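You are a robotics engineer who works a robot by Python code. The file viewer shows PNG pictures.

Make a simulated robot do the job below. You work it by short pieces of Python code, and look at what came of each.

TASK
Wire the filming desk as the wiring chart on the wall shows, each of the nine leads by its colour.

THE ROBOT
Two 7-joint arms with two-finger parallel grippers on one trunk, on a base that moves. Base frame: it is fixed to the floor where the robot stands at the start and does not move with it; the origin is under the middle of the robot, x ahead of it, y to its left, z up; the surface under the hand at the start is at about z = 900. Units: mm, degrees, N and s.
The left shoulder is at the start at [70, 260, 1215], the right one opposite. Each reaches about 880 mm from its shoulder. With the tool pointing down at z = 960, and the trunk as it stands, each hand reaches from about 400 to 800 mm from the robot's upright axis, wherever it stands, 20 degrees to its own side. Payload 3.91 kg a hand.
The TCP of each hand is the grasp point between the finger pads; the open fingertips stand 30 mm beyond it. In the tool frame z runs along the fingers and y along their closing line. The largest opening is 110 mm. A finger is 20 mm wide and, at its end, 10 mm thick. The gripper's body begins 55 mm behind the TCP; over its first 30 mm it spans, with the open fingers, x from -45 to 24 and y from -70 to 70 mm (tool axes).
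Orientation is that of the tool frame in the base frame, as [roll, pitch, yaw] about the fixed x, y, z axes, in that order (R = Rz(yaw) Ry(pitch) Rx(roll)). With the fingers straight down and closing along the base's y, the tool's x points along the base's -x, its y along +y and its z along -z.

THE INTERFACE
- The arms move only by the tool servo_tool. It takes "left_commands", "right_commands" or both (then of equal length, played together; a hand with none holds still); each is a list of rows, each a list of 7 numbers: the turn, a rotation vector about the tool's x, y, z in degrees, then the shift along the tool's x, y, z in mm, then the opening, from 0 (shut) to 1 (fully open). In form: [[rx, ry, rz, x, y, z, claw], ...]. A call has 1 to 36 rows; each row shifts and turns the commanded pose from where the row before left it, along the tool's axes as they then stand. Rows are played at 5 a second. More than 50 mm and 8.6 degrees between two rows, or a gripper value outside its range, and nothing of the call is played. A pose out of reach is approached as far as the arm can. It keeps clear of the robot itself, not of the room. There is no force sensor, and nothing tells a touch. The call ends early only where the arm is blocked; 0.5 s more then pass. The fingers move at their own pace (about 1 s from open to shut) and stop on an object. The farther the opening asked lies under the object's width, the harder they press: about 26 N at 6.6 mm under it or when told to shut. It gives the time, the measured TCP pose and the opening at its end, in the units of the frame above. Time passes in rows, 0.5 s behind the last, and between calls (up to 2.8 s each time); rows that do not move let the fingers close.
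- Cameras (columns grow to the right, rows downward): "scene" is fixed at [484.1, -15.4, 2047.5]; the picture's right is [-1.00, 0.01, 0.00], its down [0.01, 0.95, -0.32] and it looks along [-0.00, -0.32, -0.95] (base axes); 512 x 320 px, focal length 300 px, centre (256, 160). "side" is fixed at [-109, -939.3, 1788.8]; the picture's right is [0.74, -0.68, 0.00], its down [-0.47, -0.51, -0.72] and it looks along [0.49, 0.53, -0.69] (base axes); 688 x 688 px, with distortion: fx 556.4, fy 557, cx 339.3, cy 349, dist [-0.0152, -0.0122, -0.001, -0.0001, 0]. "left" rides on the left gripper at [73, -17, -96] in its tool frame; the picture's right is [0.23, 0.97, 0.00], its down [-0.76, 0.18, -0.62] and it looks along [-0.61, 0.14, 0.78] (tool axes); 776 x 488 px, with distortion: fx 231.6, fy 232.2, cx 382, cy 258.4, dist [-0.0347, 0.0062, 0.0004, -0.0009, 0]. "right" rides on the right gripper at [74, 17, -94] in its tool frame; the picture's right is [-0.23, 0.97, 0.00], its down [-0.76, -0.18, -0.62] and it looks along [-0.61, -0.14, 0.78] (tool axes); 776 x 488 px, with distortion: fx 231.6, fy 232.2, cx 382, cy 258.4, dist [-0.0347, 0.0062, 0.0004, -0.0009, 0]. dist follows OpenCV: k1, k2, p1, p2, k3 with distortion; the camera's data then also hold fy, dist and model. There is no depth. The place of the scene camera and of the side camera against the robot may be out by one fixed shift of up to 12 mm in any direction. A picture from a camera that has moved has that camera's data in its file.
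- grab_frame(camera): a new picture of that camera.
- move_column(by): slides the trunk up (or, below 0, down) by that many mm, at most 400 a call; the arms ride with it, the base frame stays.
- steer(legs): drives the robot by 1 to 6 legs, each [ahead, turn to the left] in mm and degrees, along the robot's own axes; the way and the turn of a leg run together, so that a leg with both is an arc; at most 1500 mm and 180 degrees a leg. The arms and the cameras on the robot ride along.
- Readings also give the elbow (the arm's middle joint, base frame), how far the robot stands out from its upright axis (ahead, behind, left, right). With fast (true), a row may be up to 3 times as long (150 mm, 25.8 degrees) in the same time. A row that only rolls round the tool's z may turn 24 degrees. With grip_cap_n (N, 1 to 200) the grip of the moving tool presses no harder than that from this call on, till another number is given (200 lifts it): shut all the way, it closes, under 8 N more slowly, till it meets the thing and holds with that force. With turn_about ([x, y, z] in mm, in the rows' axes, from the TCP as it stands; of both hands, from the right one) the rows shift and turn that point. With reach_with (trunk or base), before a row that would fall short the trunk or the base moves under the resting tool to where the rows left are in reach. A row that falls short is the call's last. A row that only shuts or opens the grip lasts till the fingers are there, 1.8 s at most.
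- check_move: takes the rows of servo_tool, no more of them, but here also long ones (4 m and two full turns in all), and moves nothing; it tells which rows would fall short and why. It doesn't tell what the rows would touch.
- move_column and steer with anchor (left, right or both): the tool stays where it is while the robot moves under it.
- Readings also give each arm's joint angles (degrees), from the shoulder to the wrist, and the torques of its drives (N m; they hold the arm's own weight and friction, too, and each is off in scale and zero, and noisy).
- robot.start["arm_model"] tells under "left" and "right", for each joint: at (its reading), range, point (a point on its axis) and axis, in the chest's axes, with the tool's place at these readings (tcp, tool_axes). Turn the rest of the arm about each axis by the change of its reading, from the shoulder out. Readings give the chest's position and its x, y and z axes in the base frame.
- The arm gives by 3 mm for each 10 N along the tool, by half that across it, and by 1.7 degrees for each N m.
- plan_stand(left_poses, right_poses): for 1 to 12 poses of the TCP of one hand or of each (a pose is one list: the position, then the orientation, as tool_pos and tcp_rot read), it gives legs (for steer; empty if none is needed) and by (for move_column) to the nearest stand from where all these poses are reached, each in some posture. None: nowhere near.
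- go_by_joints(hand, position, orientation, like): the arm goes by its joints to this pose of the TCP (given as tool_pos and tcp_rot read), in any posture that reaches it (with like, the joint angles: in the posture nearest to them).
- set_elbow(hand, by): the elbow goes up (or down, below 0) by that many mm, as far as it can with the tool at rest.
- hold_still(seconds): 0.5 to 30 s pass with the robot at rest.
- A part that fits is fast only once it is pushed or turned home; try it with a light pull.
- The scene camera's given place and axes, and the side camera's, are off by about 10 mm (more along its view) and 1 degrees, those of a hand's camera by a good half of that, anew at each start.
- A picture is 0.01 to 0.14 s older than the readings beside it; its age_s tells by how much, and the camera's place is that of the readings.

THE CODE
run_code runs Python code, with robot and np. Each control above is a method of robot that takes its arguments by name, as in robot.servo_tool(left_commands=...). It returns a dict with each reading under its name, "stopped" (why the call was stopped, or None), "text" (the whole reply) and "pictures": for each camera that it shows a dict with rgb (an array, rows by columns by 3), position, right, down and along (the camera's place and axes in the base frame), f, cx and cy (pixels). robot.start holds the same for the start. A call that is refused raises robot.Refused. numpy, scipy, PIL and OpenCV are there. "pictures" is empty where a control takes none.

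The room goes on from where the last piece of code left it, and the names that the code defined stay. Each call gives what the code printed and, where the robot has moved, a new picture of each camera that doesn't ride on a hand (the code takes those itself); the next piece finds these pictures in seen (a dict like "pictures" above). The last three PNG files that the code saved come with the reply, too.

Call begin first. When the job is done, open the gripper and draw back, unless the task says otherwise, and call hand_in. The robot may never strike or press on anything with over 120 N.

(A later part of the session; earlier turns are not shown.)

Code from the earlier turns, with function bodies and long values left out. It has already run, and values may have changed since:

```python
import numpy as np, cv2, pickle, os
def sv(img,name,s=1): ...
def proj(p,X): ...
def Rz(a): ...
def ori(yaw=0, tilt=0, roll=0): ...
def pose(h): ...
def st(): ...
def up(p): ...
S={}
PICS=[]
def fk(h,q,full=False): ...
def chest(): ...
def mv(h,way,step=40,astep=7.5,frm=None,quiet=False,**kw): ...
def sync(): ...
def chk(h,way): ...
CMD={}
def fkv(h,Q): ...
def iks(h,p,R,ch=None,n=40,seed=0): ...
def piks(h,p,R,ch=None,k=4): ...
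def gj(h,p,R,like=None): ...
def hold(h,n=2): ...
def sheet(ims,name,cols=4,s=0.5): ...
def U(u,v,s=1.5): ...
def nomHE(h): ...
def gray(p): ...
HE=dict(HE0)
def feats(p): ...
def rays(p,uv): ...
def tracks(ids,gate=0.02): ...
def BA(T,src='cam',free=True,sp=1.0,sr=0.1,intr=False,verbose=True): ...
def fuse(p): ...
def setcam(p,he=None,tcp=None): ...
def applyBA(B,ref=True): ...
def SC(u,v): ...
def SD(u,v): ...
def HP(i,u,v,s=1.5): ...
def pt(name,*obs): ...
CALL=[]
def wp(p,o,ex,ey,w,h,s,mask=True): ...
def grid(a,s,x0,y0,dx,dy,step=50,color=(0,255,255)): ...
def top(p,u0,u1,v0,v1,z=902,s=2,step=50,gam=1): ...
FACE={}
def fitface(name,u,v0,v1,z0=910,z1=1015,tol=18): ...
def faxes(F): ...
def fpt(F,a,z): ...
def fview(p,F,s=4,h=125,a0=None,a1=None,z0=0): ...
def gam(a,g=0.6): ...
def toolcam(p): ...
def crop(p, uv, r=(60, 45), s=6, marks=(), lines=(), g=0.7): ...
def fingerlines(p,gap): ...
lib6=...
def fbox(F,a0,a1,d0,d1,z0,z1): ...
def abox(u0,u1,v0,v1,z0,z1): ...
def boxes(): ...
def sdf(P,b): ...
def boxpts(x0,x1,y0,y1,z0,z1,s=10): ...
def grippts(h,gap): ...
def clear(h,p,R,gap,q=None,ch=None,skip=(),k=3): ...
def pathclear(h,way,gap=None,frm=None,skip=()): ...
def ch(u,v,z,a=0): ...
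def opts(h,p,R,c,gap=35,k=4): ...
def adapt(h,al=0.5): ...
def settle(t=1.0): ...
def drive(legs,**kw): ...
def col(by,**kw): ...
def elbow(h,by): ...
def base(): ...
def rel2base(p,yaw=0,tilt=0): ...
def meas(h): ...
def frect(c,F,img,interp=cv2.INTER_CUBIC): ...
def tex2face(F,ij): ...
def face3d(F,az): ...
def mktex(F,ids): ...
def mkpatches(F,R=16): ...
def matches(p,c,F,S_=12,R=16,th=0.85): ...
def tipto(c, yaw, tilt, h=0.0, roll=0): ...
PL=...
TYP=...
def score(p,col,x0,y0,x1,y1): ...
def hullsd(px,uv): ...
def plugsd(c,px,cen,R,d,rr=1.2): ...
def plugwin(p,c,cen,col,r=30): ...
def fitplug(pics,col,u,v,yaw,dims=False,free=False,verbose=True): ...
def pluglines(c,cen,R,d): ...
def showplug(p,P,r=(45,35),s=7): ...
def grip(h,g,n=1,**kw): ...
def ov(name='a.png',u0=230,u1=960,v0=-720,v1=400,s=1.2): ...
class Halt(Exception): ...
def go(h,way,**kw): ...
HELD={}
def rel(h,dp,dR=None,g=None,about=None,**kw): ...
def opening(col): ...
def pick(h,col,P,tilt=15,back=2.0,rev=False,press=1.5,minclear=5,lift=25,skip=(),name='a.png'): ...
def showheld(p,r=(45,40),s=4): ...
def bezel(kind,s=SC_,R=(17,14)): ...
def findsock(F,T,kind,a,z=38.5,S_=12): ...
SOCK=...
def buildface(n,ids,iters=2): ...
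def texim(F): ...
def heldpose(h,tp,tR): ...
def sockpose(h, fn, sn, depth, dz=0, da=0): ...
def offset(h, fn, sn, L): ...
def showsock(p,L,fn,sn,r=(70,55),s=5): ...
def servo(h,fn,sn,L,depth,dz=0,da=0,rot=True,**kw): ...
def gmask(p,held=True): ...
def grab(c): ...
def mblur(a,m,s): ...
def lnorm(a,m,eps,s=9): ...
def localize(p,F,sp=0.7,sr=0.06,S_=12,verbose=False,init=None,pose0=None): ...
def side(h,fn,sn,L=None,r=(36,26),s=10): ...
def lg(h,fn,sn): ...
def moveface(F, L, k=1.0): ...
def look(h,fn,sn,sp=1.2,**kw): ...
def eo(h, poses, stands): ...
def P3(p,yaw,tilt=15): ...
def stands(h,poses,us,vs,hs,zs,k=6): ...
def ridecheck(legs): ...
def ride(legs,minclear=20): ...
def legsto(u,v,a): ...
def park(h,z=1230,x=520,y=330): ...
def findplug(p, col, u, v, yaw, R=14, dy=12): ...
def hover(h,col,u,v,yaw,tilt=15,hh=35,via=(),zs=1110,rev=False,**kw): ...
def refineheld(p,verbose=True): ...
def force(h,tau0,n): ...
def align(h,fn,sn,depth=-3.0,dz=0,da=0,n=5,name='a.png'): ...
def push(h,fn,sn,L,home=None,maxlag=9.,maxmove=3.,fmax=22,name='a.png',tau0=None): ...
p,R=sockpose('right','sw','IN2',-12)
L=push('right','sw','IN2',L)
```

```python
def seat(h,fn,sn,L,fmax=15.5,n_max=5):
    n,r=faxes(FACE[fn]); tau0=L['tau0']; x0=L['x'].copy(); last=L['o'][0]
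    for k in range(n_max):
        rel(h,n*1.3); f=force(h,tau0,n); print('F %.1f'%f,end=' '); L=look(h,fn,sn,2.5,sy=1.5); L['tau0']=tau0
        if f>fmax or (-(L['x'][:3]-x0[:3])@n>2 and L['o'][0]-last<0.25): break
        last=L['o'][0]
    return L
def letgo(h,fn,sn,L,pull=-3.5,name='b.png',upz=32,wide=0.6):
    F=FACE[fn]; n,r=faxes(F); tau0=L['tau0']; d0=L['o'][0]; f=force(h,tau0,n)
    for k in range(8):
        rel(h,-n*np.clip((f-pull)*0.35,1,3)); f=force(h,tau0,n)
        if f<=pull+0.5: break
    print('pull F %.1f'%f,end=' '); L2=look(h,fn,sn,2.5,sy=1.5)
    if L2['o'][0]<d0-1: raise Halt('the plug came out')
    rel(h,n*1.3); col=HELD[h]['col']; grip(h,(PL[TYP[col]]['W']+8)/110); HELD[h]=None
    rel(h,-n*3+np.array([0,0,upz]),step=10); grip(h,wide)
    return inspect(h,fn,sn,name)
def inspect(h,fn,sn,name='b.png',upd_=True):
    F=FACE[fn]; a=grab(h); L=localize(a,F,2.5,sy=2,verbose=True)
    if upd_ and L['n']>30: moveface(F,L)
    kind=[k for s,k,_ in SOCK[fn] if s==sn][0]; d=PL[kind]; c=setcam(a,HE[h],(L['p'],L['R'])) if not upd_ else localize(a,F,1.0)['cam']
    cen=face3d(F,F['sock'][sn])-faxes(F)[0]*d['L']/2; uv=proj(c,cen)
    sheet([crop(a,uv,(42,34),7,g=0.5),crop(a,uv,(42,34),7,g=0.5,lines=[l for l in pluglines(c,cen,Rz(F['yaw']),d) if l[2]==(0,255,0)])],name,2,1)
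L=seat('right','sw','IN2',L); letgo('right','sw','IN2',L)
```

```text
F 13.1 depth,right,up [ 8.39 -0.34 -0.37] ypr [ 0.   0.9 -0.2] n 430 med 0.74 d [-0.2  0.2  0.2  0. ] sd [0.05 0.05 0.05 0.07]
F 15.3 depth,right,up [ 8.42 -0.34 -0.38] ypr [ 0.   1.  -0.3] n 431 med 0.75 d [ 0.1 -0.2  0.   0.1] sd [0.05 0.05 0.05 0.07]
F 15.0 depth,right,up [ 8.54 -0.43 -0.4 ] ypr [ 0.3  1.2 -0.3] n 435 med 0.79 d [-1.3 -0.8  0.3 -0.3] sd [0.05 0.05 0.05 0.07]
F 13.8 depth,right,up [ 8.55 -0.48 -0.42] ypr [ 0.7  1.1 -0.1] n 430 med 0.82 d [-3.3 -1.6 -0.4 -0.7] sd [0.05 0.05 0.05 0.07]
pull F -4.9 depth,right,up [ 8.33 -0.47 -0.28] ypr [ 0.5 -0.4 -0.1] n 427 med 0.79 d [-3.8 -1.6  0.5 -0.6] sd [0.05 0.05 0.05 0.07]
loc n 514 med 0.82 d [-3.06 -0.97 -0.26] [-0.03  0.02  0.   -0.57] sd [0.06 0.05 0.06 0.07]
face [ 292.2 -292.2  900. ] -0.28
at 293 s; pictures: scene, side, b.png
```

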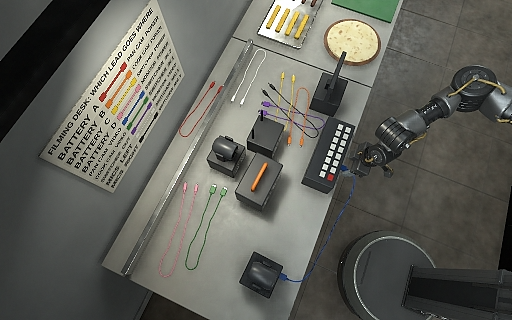

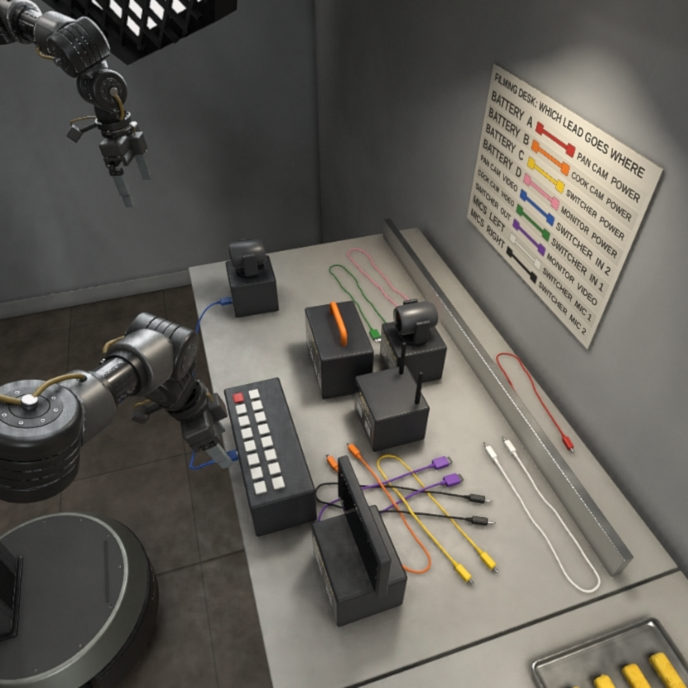

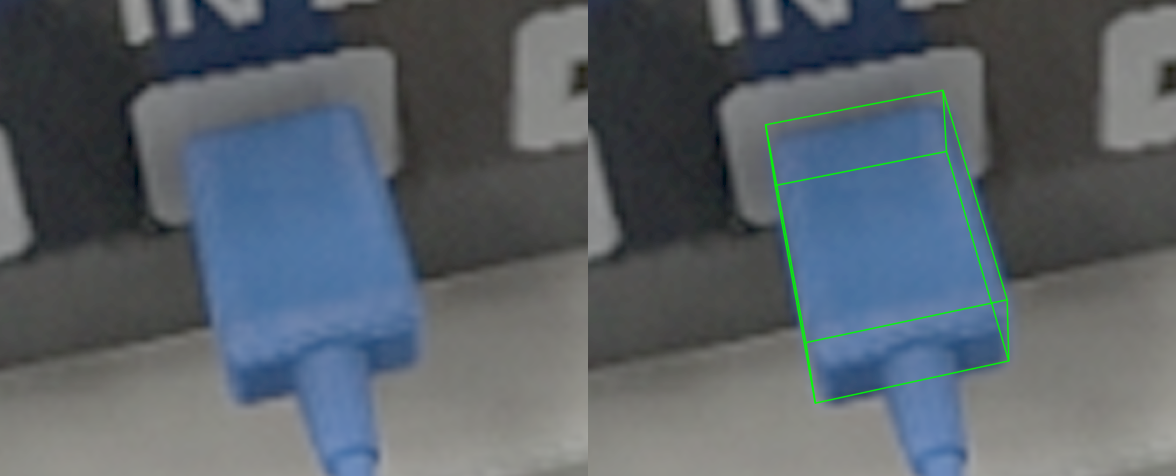

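```python
lib6=lib6.replace("'sw':abox(289,397,-437,-171,900,1000),'keys':abox(298,355,-420,-188,1000,1008)","'sw':fbox(F['sw'],-121,144,0,108,900,1000),'keys':fbox(F['sw'],-105,128,9,66,1000,1008)")
open('lib6.py','w').write(lib6); exec(lib6)
CORR={'left':(0.15,0.7),'right':(-0.35,0.9)}
buildface('bat',[CALL[i] for i in (0,3,5,8,9,10,11)]+[59])
BAT0=dict(c=FACE['bat']['c'].copy(),yaw=FACE['bat']['yaw'])
go('right',[([220,-300,1080],ori(10,10),1.0),park('right')])
go('left',[park('left',y=260)])
ride(legsto(20,-220,0))
go('left',[([545,-20,1180],ori(-60,0),0.5),([548,-85,1120],ori(-93.6,0))]); st()
a=grab('left'); sv(up(a),'a.png',1.5)
sheet([top(a,490,610,-180,0,1049,4,20),top(47,490,610,-180,0,1049,4,20),top(43,490,610,-180,0,1049,4,20),top(53,490,610,-180,0,1049,4,20)],'b.png',2,1)
```

```text
bat A [-61.83  39.33] 0.97 [497.4 -28.3 939.3]
bat B [-21.88  39.1 ] 0.98 [494.9 -68.2 939.1]
bat C [18.07 38.77] 0.97 [ 492.3 -108.   938.8]
bat D [58.13 38.32] 0.98 [ 489.8 -148.   938.3]
62 patches
right at [ 205.9 -382.2 1229.8] err [ 0.1 -1.3 -0.2] [ 0.2 -0.  -0.4] gap 109.6
left at [ 206.2  207.7 1229. ] err [ 0.4 -1.3 -1. ] [ 0.1  0.2 -0.1] gap 110.1
base [  14. -216.] 0.2 None
left at [ 546.8  -83.6 1118.8] err [-1.2  1.4 -1.2] [0.2 0.3 0.1] gap 55.4
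left [ 546.8  -83.6 1118.8] ytr [-93.5  -0.2  -0.3] gap 55.4 q [104.2, 13.7, -123.2, 96.4, -59.3, 10.7, 78.3] elb [ 454.  102. 1499.]
right [ 531.5 -551.7 1231.1] ytr [19.6  4.7  0. ] gap 109.6 q [116.7, 44.5, -117.5, 108.2, -72.7, 12.0, 131.8] elb [ 348. -728. 1539.]
base [  14. -216.] 0.2 chest z 1422.4 t 306.9 None
at 307 s; pictures: scene, side, a.png, b.png
```

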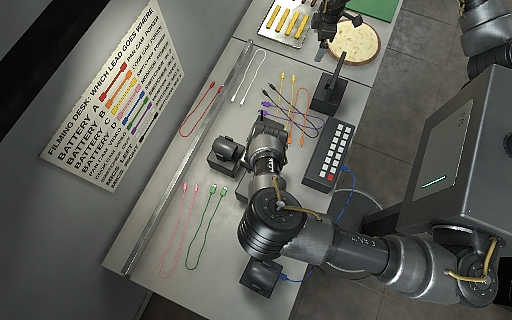

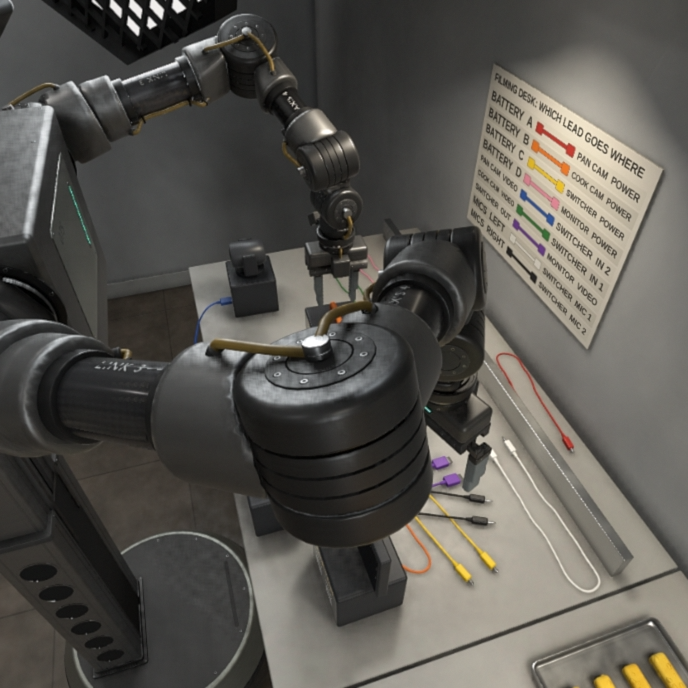

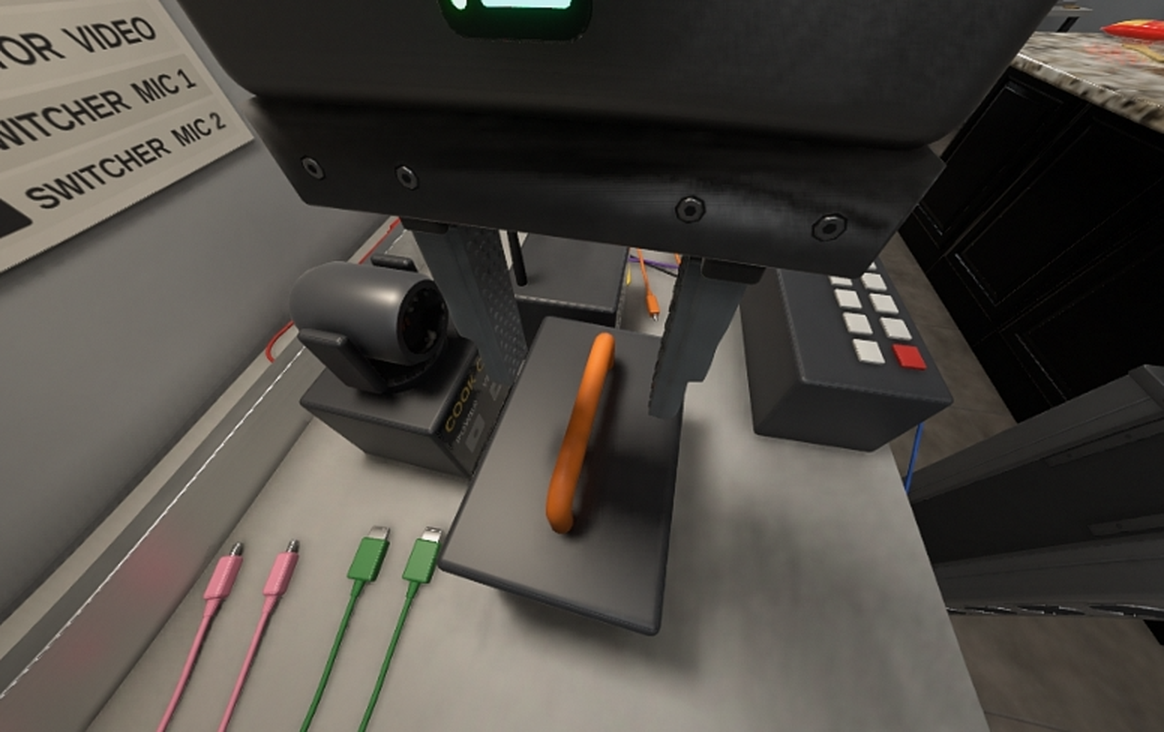

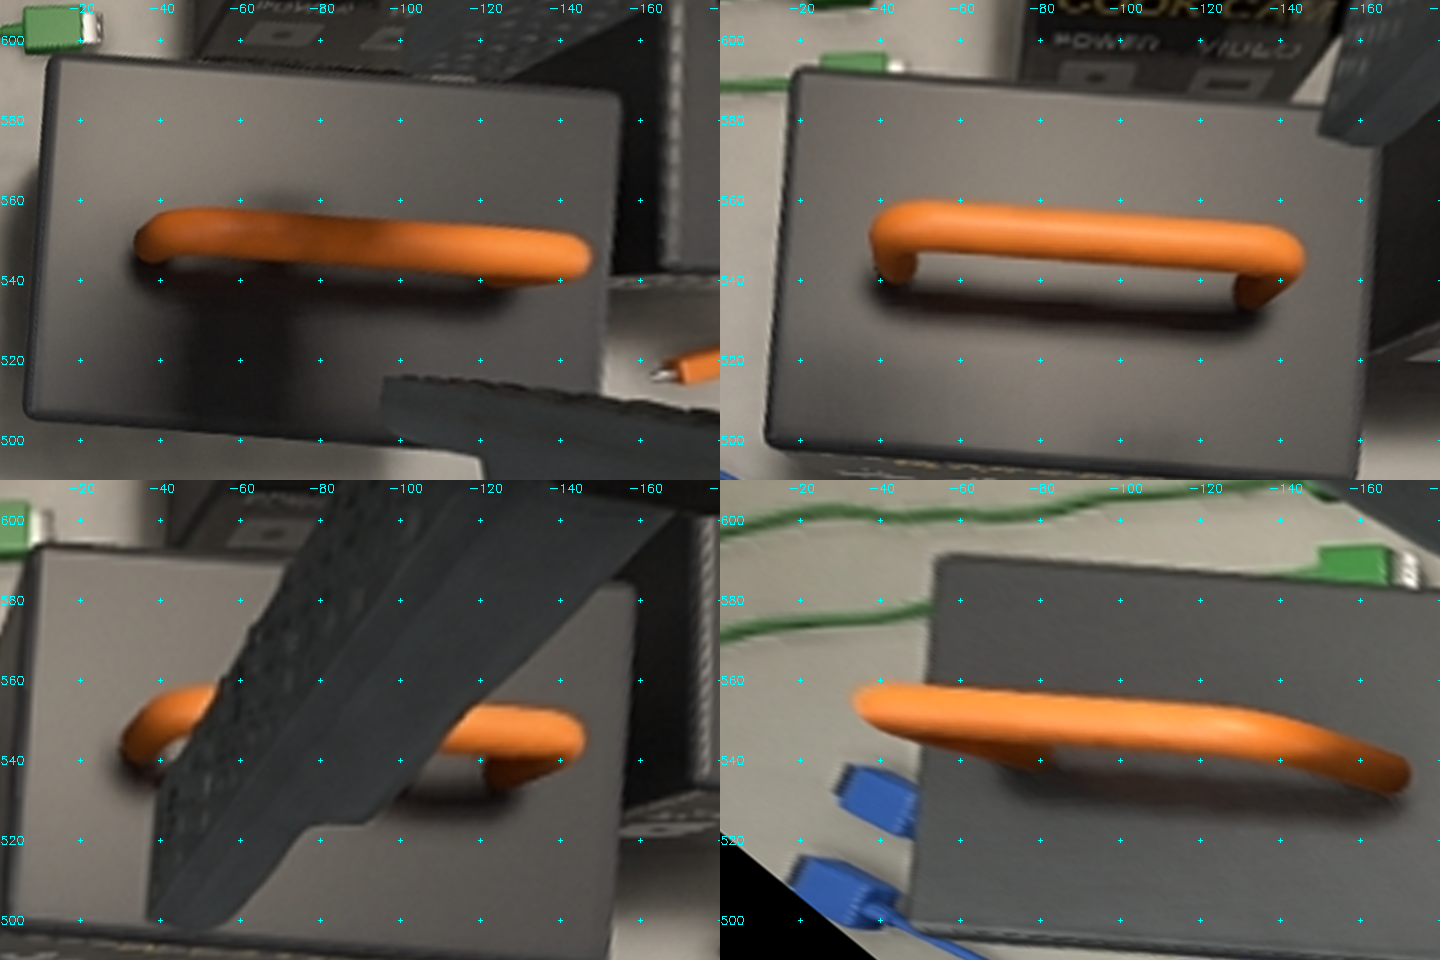

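```python
go('left',([550,-91,1056],ori(-93.6,0),0.4),skip=('bat','bathandle'),step=20)
t0=np.array(S['left_joint torques']); print('gap',grip('left',0)); a=grab('left')
for k in range(3):
    rel('left',[0,0,6],step=3); print(np.round(pose('left')[0],1),'F up',round(force('left',t0,np.array([0,0,1.])),1),S['left_finger_gap'])
b=grab('left'); sheet([up(a),up(b)],'a.png',2,1)
```

```text
left at [ 549.4  -89.7 1054.7] err [-0.6  1.3 -1.3] [0.3 0.3 0.1] gap 44.5
gap 11.7
[ 549.1  -91.4 1055.5] F up 16.7 11.7
[ 548.7  -89.  1058.7] F up 23.0 11.8
[ 549.8  -87.8 1072.4] F up 24.5 11.4
at 312 s; pictures: scene, side, a.png
```

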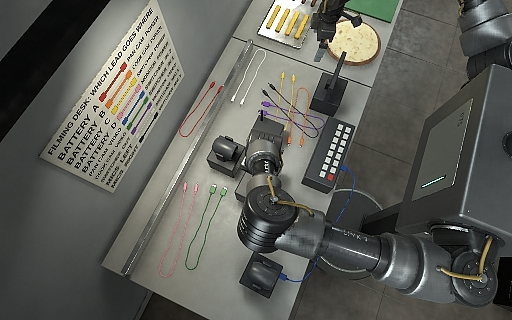

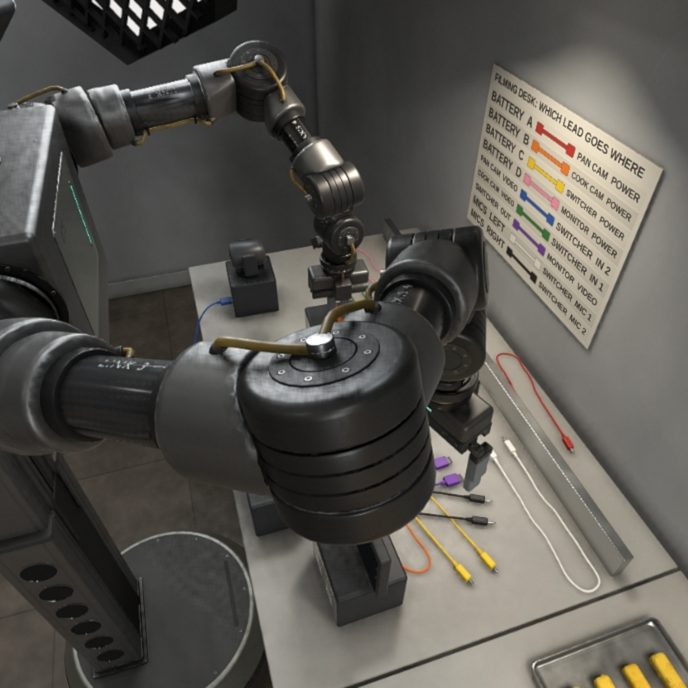

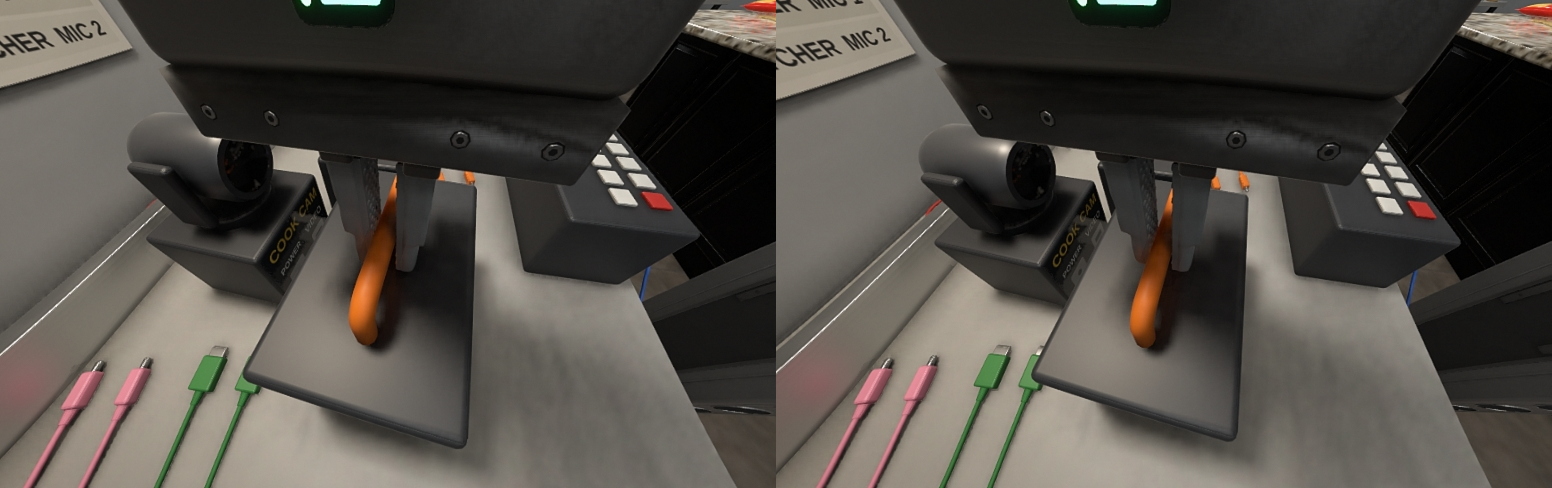

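```python
ims=[top(a,485,610,-60,10,1020,4,10),top(b,485,610,-60,10,1020,4,10)]
for k in range(2):
    settle(1.0); c=grab('left'); print(np.round(pose('left')[0],1),np.round(CMD['left'][0],1),'F up',round(force('left',t0,np.array([0,0,1.])),1),S['left_finger_gap'],S['left_joint torques'],t0)
    ims.append(top(c,485,610,-60,10,1020,4,10))
ims.append(top(PICS[a['id']-1],485,610,-60,10,1020,4,10))
sheet(ims,'a.png',5,1)
```

```text
[ 549.2  -87.9 1071.3] [ 549.7  -90.5 1073.5] F up 26.1 12.0 [36.22, 0.65, 11.74, -2.82, 0.29, -0.68, 0.1] [24.45  0.66  5.99 -0.24  0.11 -0.17  0.13]
[ 549.2  -87.9 1071.3] [ 549.7  -90.5 1073.5] F up 25.0 11.8 [36.2, 0.69, 11.24, -2.87, 0.38, -0.65, 0.05] [24.45  0.66  5.99 -0.24  0.11 -0.17  0.13]
at 314 s; pictures: scene, side, a.png
```

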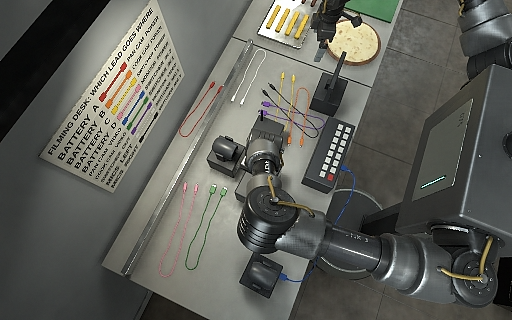

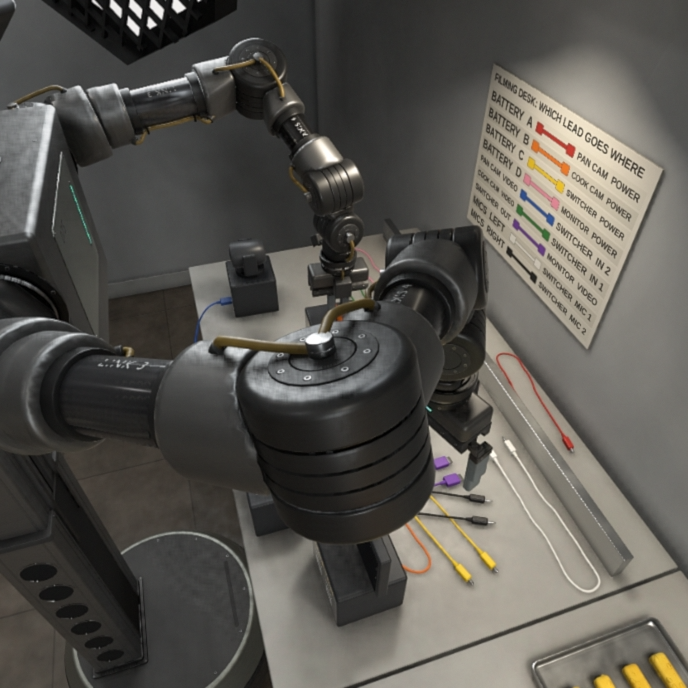

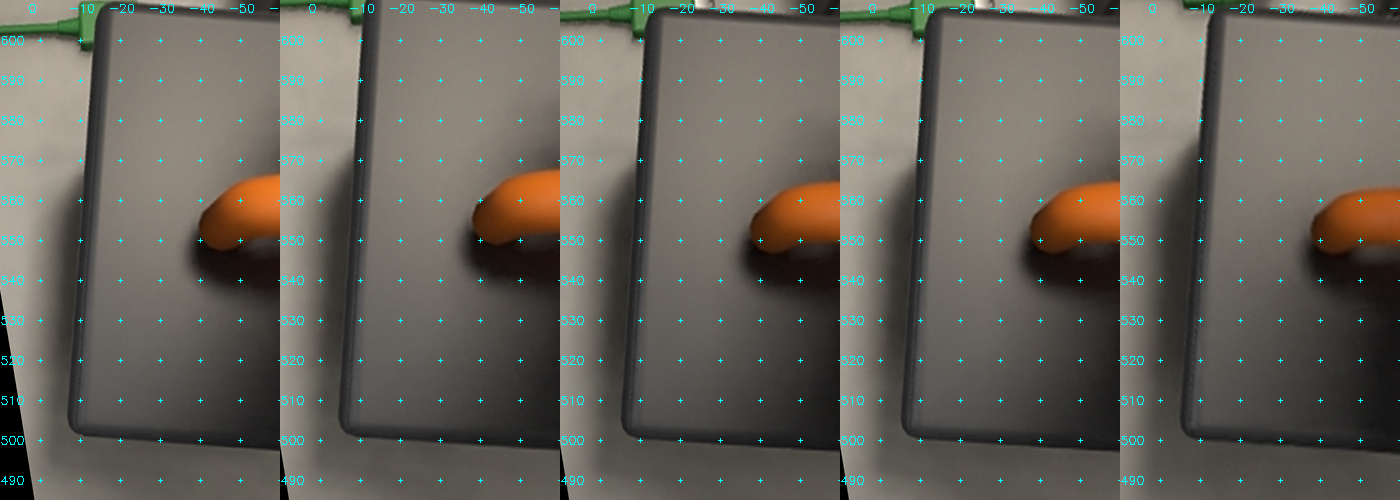

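```python
rel('left',[0,0,-5],step=3); grip('left',0.3); go('left',([550,-90,1055],ori(-93.6,0)),skip=('bat','bathandle'),step=8)
t0=np.array(S['left_joint torques']); grip('left',0)
def batlog():
    print(np.round(pose('left')[0],1),'cmd',np.round(CMD['left'][0],1),'F up',round(force('left',t0,np.array([0,0,1.])),1),'F v',round(force('left',t0,np.array([0,1.,0])),1),S['left_finger_gap'])
rel('left',[0,0,5],step=2); batlog(); settle(1); batlog()
ims=[up(grab('left'))]
for k in range(3):
    rel('left',[-3,25,0],step=6); batlog()
ims.append(up(grab('left'))); sheet(ims,'a.png',2,1)
```

```text
left at [ 549.8  -88.6 1053.6] err [-0.2  1.4 -1.4] [ 0.1  0.1 -0.1] gap 33.0
[ 550.7  -88.2 1054.4] cmd [ 549.9  -89.4 1059.4] F up 16.8 F v -0.4 11.9
[ 550.7  -88.2 1054.4] cmd [ 549.9  -89.4 1059.4] F up 17.8 F v -1.0 11.6
[ 551.   -71.8 1062.4] cmd [ 546.9  -64.4 1059.4] F up -20.9 F v 15.3 12.0
[ 548.8  -49.1 1067.8] cmd [ 543.9  -39.4 1059.4] F up -39.6 F v 16.5 12.0
[ 546.1  -24.2 1069.6] cmd [ 540.9  -14.4 1059.4] F up -44.4 F v 17.3 12.1
at 323 s; pictures: scene, side, a.png
```

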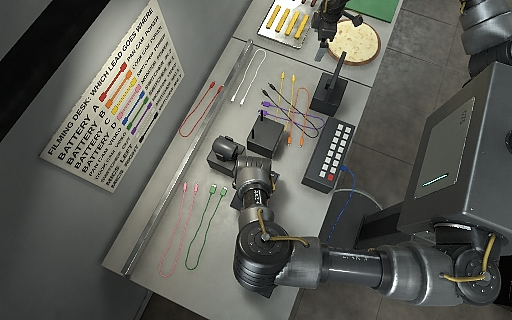

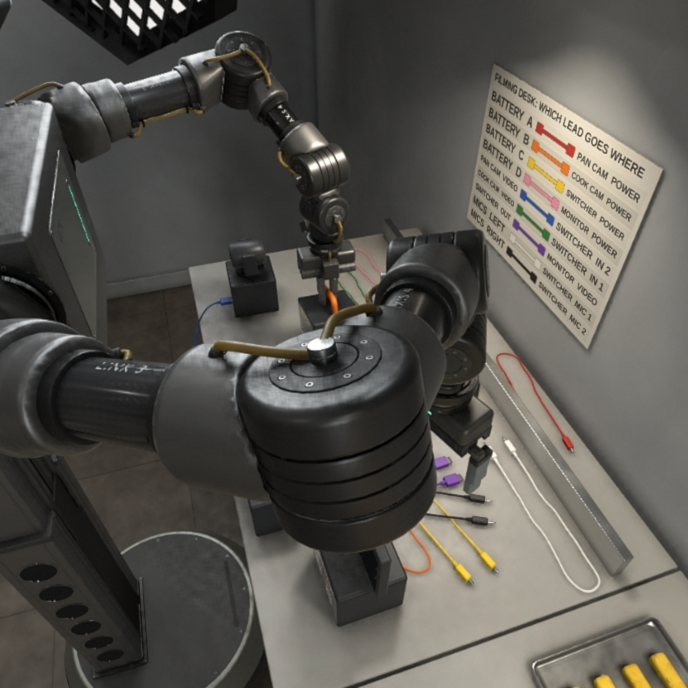

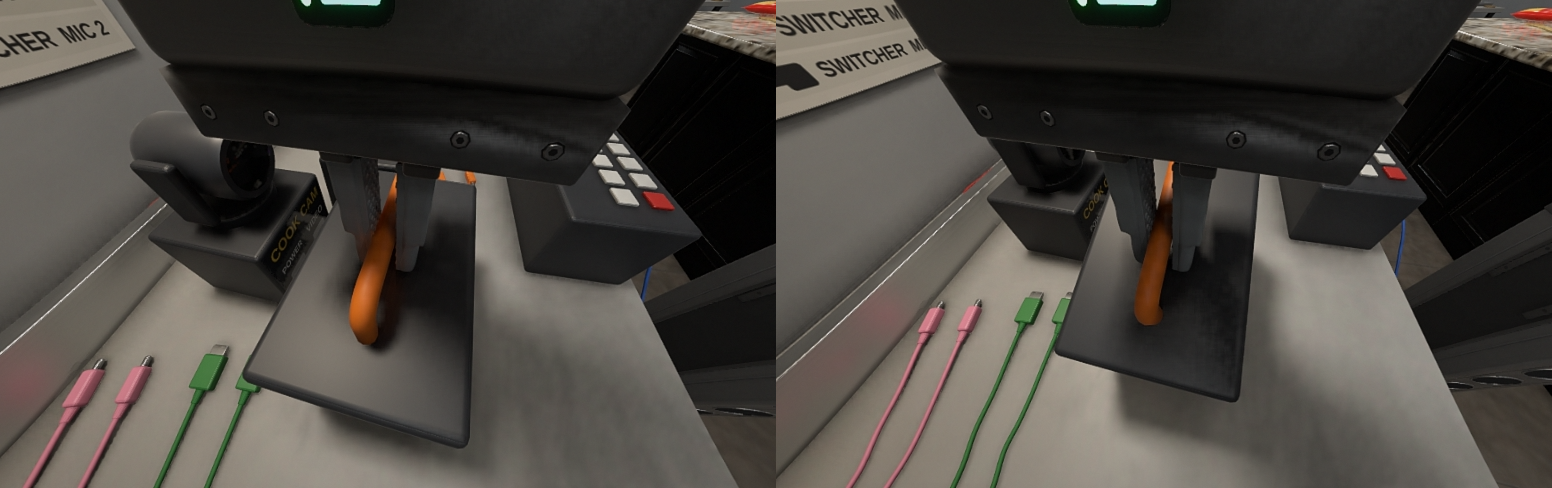

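```python
for k in range(7):
    rel('left',[0.5,-8,0],step=4); batlog()
    if pose('left')[0][2]<1057.5: break
b=grab('left'); sheet([up(b),top(b,470,620,-160,60,1020,3.2,20)],'a.png',2,1)
```

```text
[ 546.5  -29.5 1069.5] cmd [ 541.4  -22.4 1059.4] F up -31.8 F v 12.1 12.1
[ 546.3  -37.6 1067.7] cmd [ 541.9  -30.4 1059.4] F up -24.8 F v 13.0 12.0
[ 545.1  -46.1 1064.3] cmd [ 542.4  -38.4 1059.4] F up -18.4 F v 12.2 12.0
[ 544.2  -53.3 1063.1] cmd [ 542.9  -46.4 1059.4] F up -13.0 F v 11.8 12.0
[ 544.7  -60.1 1059.6] cmd [ 543.4  -54.4 1059.4] F up -4.1 F v 10.2 11.9
[ 543.1  -67.  1058. ] cmd [ 543.9  -62.4 1059.4] F up 4.9 F v 8.0 11.9
[ 542.7  -73.5 1054.9] cmd [ 544.4  -70.4 1059.4] F up 8.7 F v 7.1 11.9
at 330 s; pictures: scene, side, a.png
```

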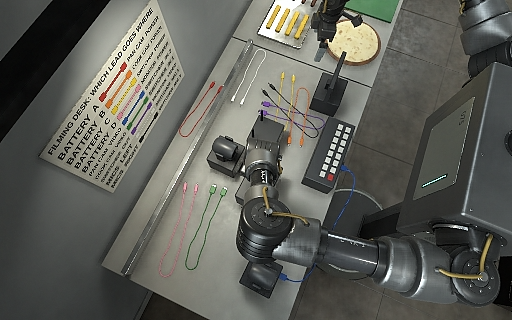

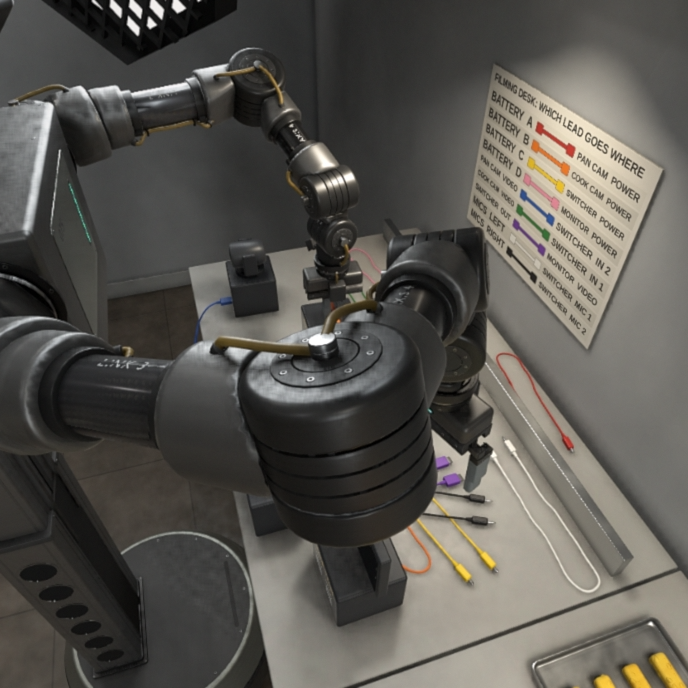

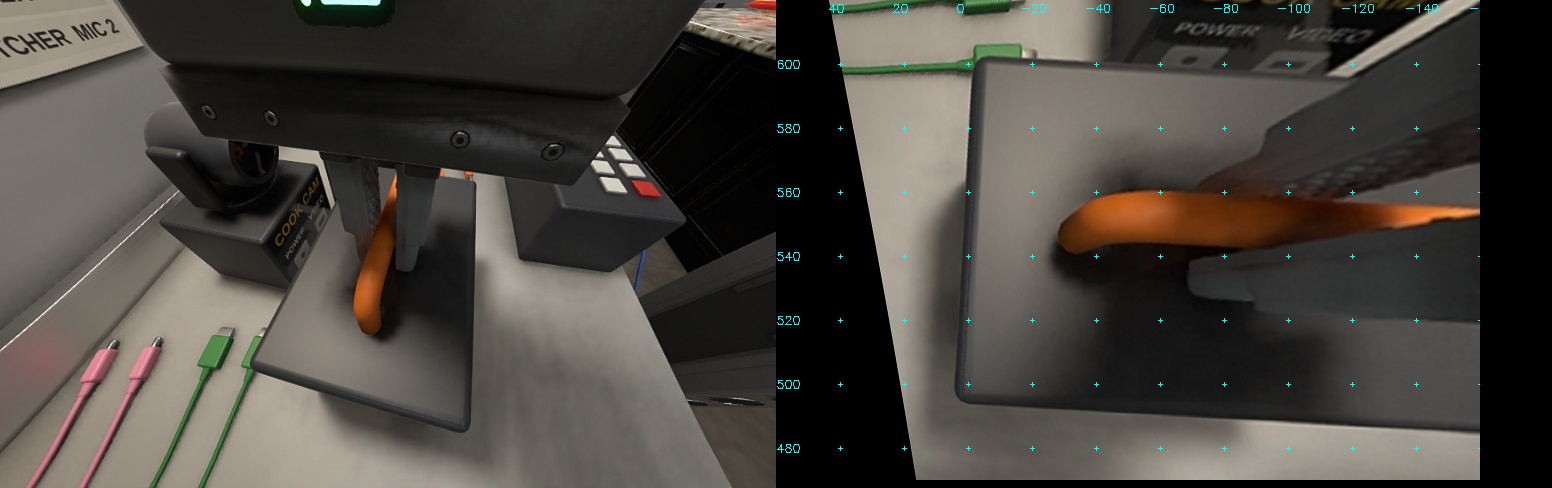

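```python
rel('left',[0,-6,-3],step=3); batlog(); grip('left',0.4); rel('left',[0,0,60],step=15); settle(0.5); sync()
b=grab('left'); sheet([top(b,470,620,-180,20,1020,3.6,20),top(b,470,620,-180,20,1052,3.6,20)],'a.png',2,1)
def hookpose(c,yaw=-93.6,roll=62,z=1052,s=10,out=0):
    R=ori(yaw,0,roll); return np.array([c[0],c[1],z])-R[:,2]*(s+out),R
for c,z in(((543,-83),1052),((500,40),1067)):
    p,R=hookpose(c,z=z); print(p,clear('left',p,R,24,skip=('bathandle',) if z<1060 else ('bat','bathandle'))); opts('left',p,R,chest(),24,3)
p,R=hookpose((543,-83),out=45)
print(chk('left',[([500,-80,1140],ori(-93.6,0,35)),(p,R),hookpose((543,-83)),hookpose((500,40),z=1067)]))
```

```text
[ 542.7  -73.5 1054.9] cmd [ 544.4  -76.4 1056.4] F up 8.5 F v -2.0 11.9
[ 534.18794703  -82.44559262 1056.69471563] [(2, 'bat', 'finger'), (82, 'sw', 'body'), (88, 'cookhead', 'finger')]
   28.0 [   7   12  -47  116   52  -52 -100] elb [ 151   96 1057] [(-7, 'bathandle', 'finger'), (2, 'bat', 'finger')]
   25.0 [  77   19 -122  116  -50  -89   78] elb [ 436  143 1328] [(-7, 'bathandle', 'finger'), (2, 'bat', 'finger')]
[ 491.18794703   40.55440738 1071.69471563] [(7, 'panhead', 'camera'), (80, 'pan', 'body'), (171, 'cookhead', 'finger')]
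   15.0 [  9  43 -57 129  48 -55 -72] elb [ 146  280 1138] [(7, 'panhead', 'camera'), (39, 'bat', 'finger')]
   15.0 [ -3  34 -36 129  31 -54 -74] elb [  93  238 1101] [(7, 'panhead', 'camera'), (39, 'bat', 'finger')]
   15.0 [ -9  23 -20 129  15 -54 -77] elb [  57  180 1074] [(7, 'panhead', 'camera'), (39, 'bat', 'finger')]
left hand would fall short: row 2, 3, 4 (row 2: joint 3, 5 at its end (1 is at the shoulder); short by 28.0 mm and 13.0 degrees; another posture of the arm reaches the last pose; with reach_with the robot looks for a place from which the rows are in reach)
at 334 s; pictures: scene, side, a.png
```

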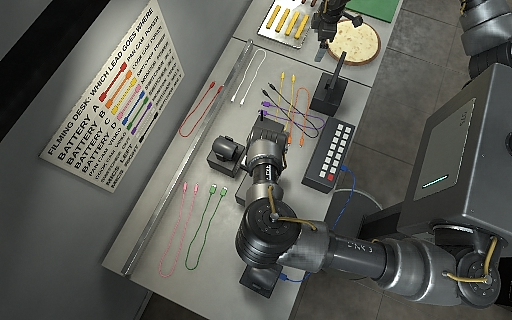

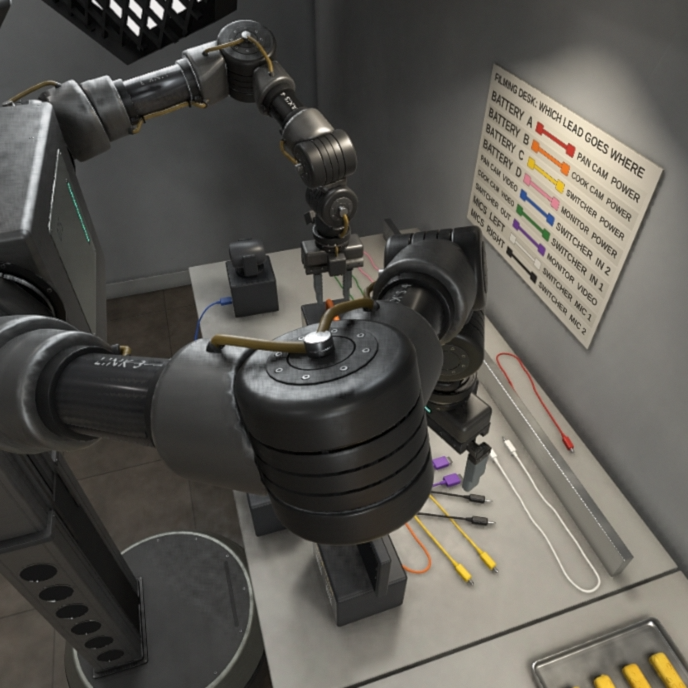

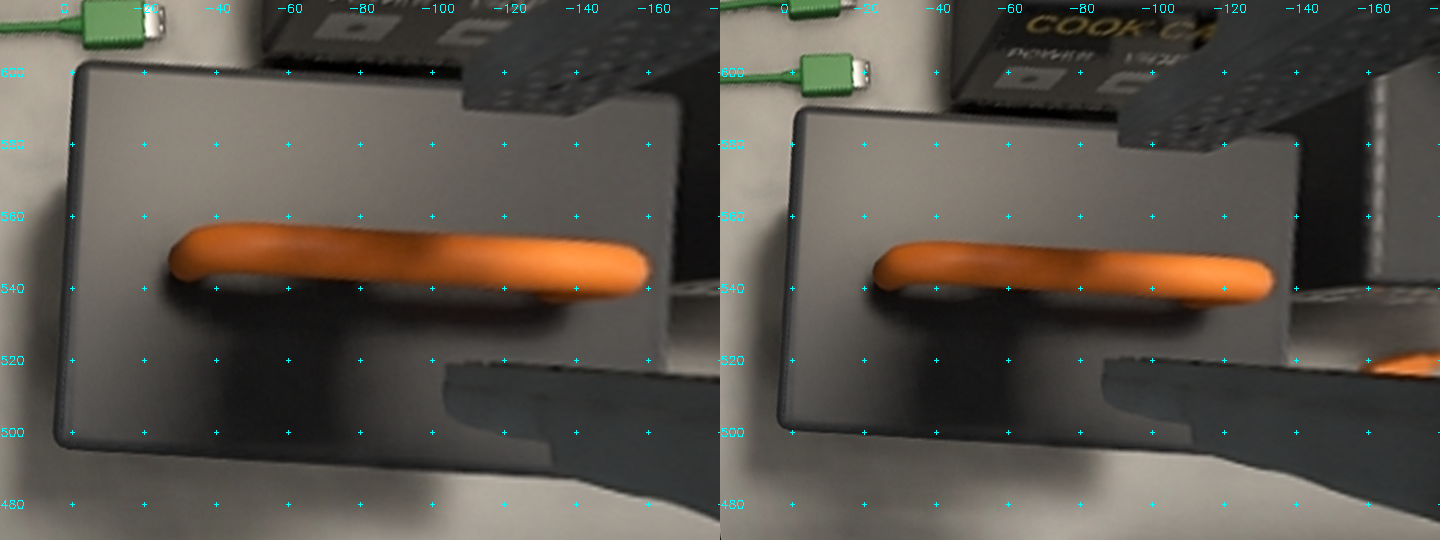

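```python
def setbat(cu,cv,yaw):
    F=FACE['bat']; F['yaw']=yaw; n,r=faxes(F); F['c']=np.array([cu,cv,900.])-n*53.5+r*2.2
setbat(543.5,-82,-3.6)
ride([[-140,0]])
p,R=hookpose((543.5,-82),z=1051,roll=65,out=50)
go('left',[([440,-76,1130],ori(-93.6,0,35),0.2),(p,R)]); st()
print(chk('left',[hookpose((543.5,-82),roll=65),hookpose((505,30),z=1067,roll=65)]))
a=grab('left'); c=setcam(a)
ln=[(proj(c,[543.5+3,-82+46,z]),proj(c,[543.5-3,-82-46,z])) for z in (1051,)]
ln+=[(proj(c,[543.5+du+5,1,1021]),proj(c,[543.5+du-5,-165,1021]),(0,255,255)) for du in(-53.5,53.5)]
sv(crop(a,(382,230),(170,150),3,lines=ln),'a.png')
```

```text
base [-126. -218.] -0.5 None
left at [ 489.   -80.7 1076.4] err [-0.2 -2.1  0. ] [ 0.1 -0.1 -0. ] gap 21.9
left [ 489.   -80.7 1076.4] ytr [-93.8  -0.2  65.1] gap 21.9 q [92.4, 11.9, -143.7, 105.1, -16.9, -73.7, 67.8] elb [ 321.   97. 1416.]
right [ 393.1 -552.2 1229.8] ytr [19.6  4.8  0. ] gap 109.6 q [116.4, 44.6, -117.6, 108.2, -72.5, 11.7, 131.8] elb [ 208. -728. 1540.]
base [-126. -218.] -0.5 chest z 1425.5 t 339.7 None
every row is in reach
at 340 s; pictures: scene, side, a.png
```

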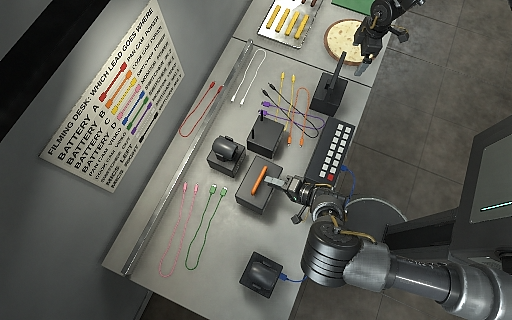

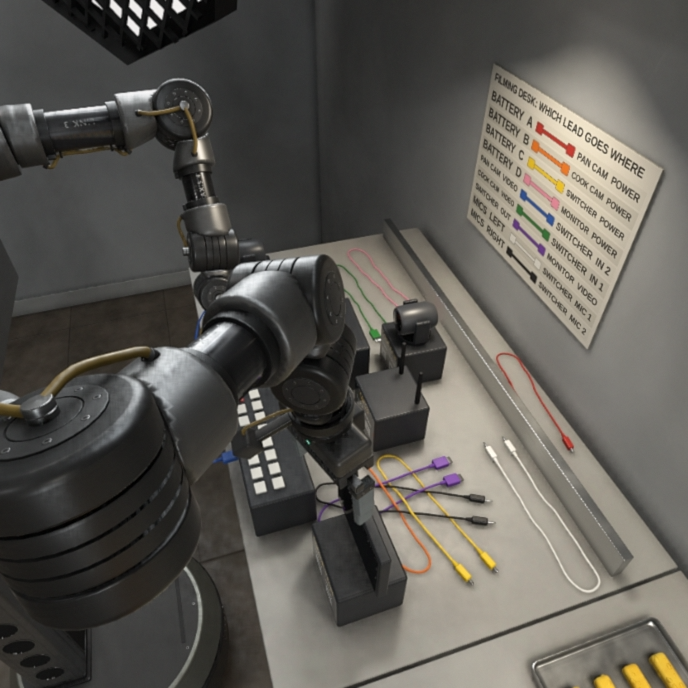

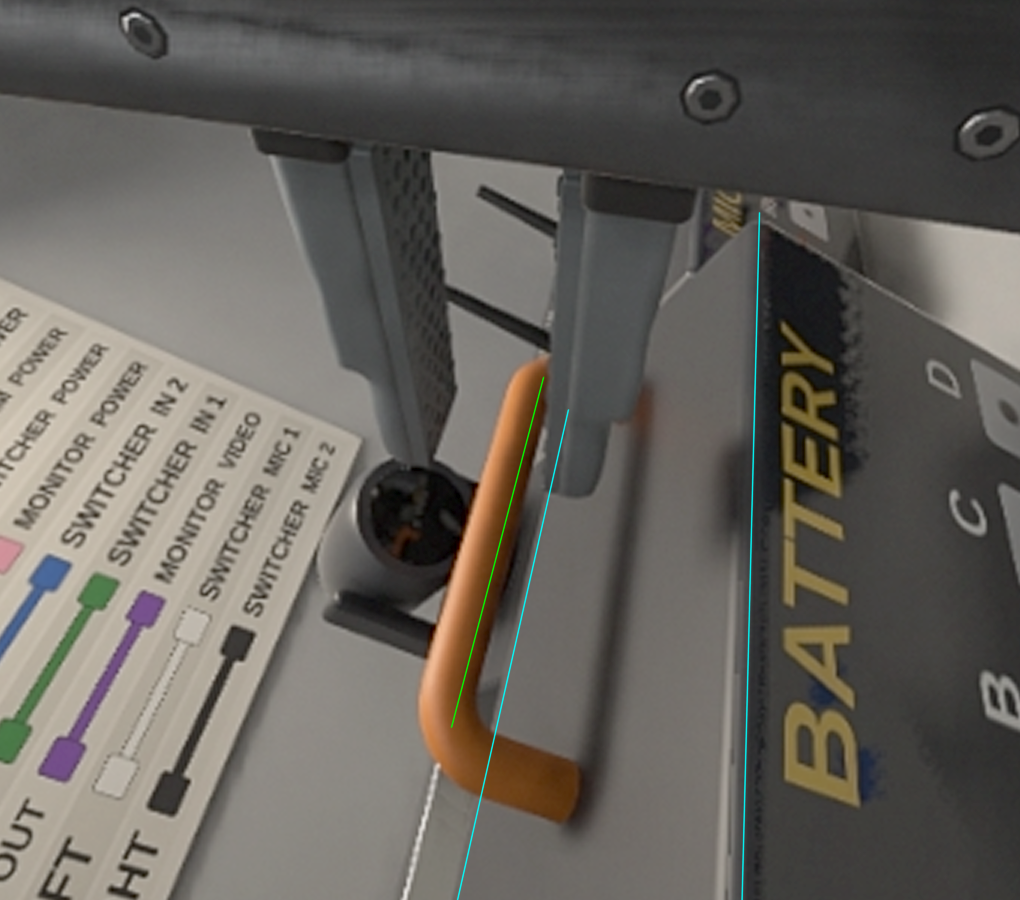

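```python
p,R=hookpose((544,-82),z=1052.3,roll=68,s=11)
go('left',[(p-R[:,2]*35,R),(p,R,None,8)],skip=('bat','bathandle'),al=0)
a=grab('left'); t0=np.array(S['left_joint torques']); print(grip('left',0))
for k in range(4):
    rel('left',[0,0,5],step=2.5); batlog()
settle(1); batlog(); b=grab('left')
sheet([crop(x,(382,230),(150,150),2.4) for x in (a,b)],'a.png',2,1)
```

```text
left at [ 534.3  -82.5 1057.2] err [ 0.5 -1.2  0.8] [-0.1  0.3 -0. ] gap 21.9
11.8
[ 534.9  -81.9 1054.1] cmd [ 533.8  -81.4 1061.4] F up 19.0 F v -0.4 11.8
[ 538.7  -82.1 1056.7] cmd [ 533.8  -81.4 1066.4] F up 30.7 F v 1.3 11.8
[ 537.2  -82.2 1069.9] cmd [ 533.8  -81.4 1071.4] F up 21.9 F v -0.1 18.6
[ 539.   -81.4 1068.5] cmd [ 533.8  -81.4 1076.4] F up 30.4 F v 0.4 12.0
[ 537.4  -80.2 1066.8] cmd [ 533.8  -81.4 1076.4] F up 31.7 F v 0.5 11.9
at 347 s; pictures: scene, side, a.png
```

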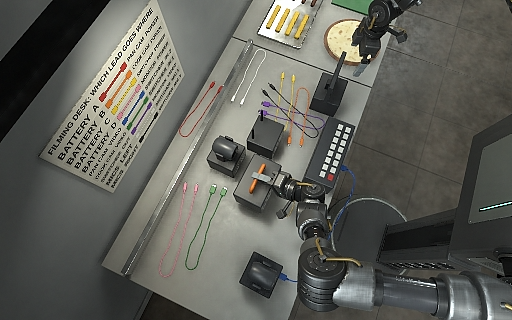

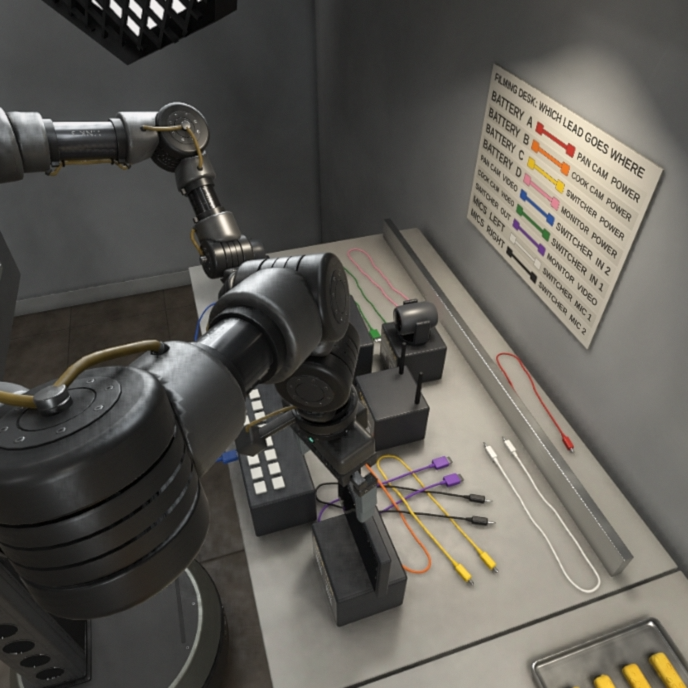

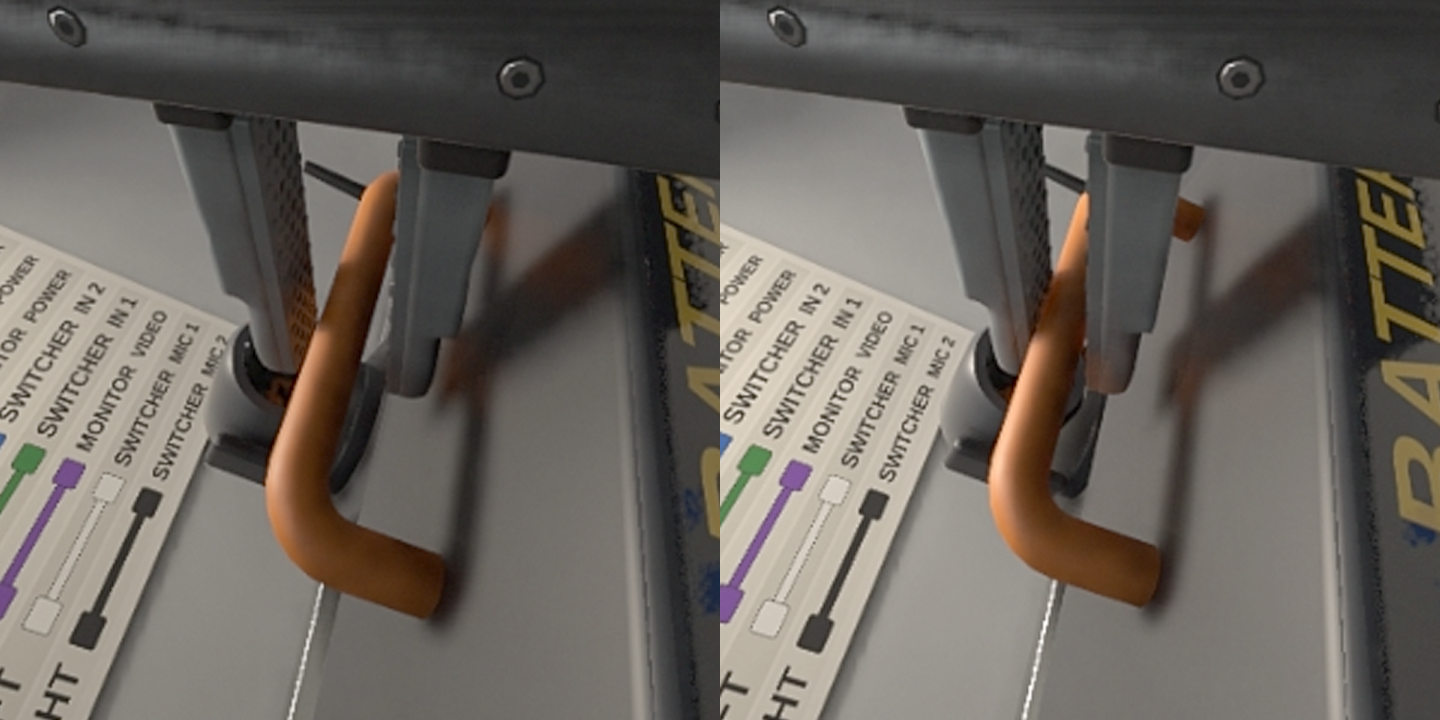

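```python
p0=CMD['left'][0].copy()
for k in range(3):
    q=CMD['left'][0]; d=np.array([-42,116,0])/3
    mv('left',[(q+d*0.06,None,None,3),(q+d*0.94,None,None,5),(q+d,None,None,3)],quiet=True); batlog()
    if S['left_finger_gap']>25 or pose('left')[0][2]<1059: break
b=grab('left'); print(clear('left',*pose('left'),12,skip=('bat','bathandle'))); sv(up(b),'a.png',1)
```

```text
[ 519.   -43.1 1076.9] cmd [ 519.8  -42.7 1076.4] F up 32.8 F v -3.6 11.9
[ 505.6   -4.4 1076.2] cmd [ 505.8   -4.  1076.4] F up 34.7 F v -5.9 11.9
[ 492.3   33.1 1075.1] cmd [ 491.8   34.6 1076.4] F up 34.1 F v -5.8 11.9
[(12, 'panhead', 'camera'), (76, 'pan', 'camera'), (168, 'cookhead', 'finger')]
at 355 s; pictures: scene, side, a.png
```

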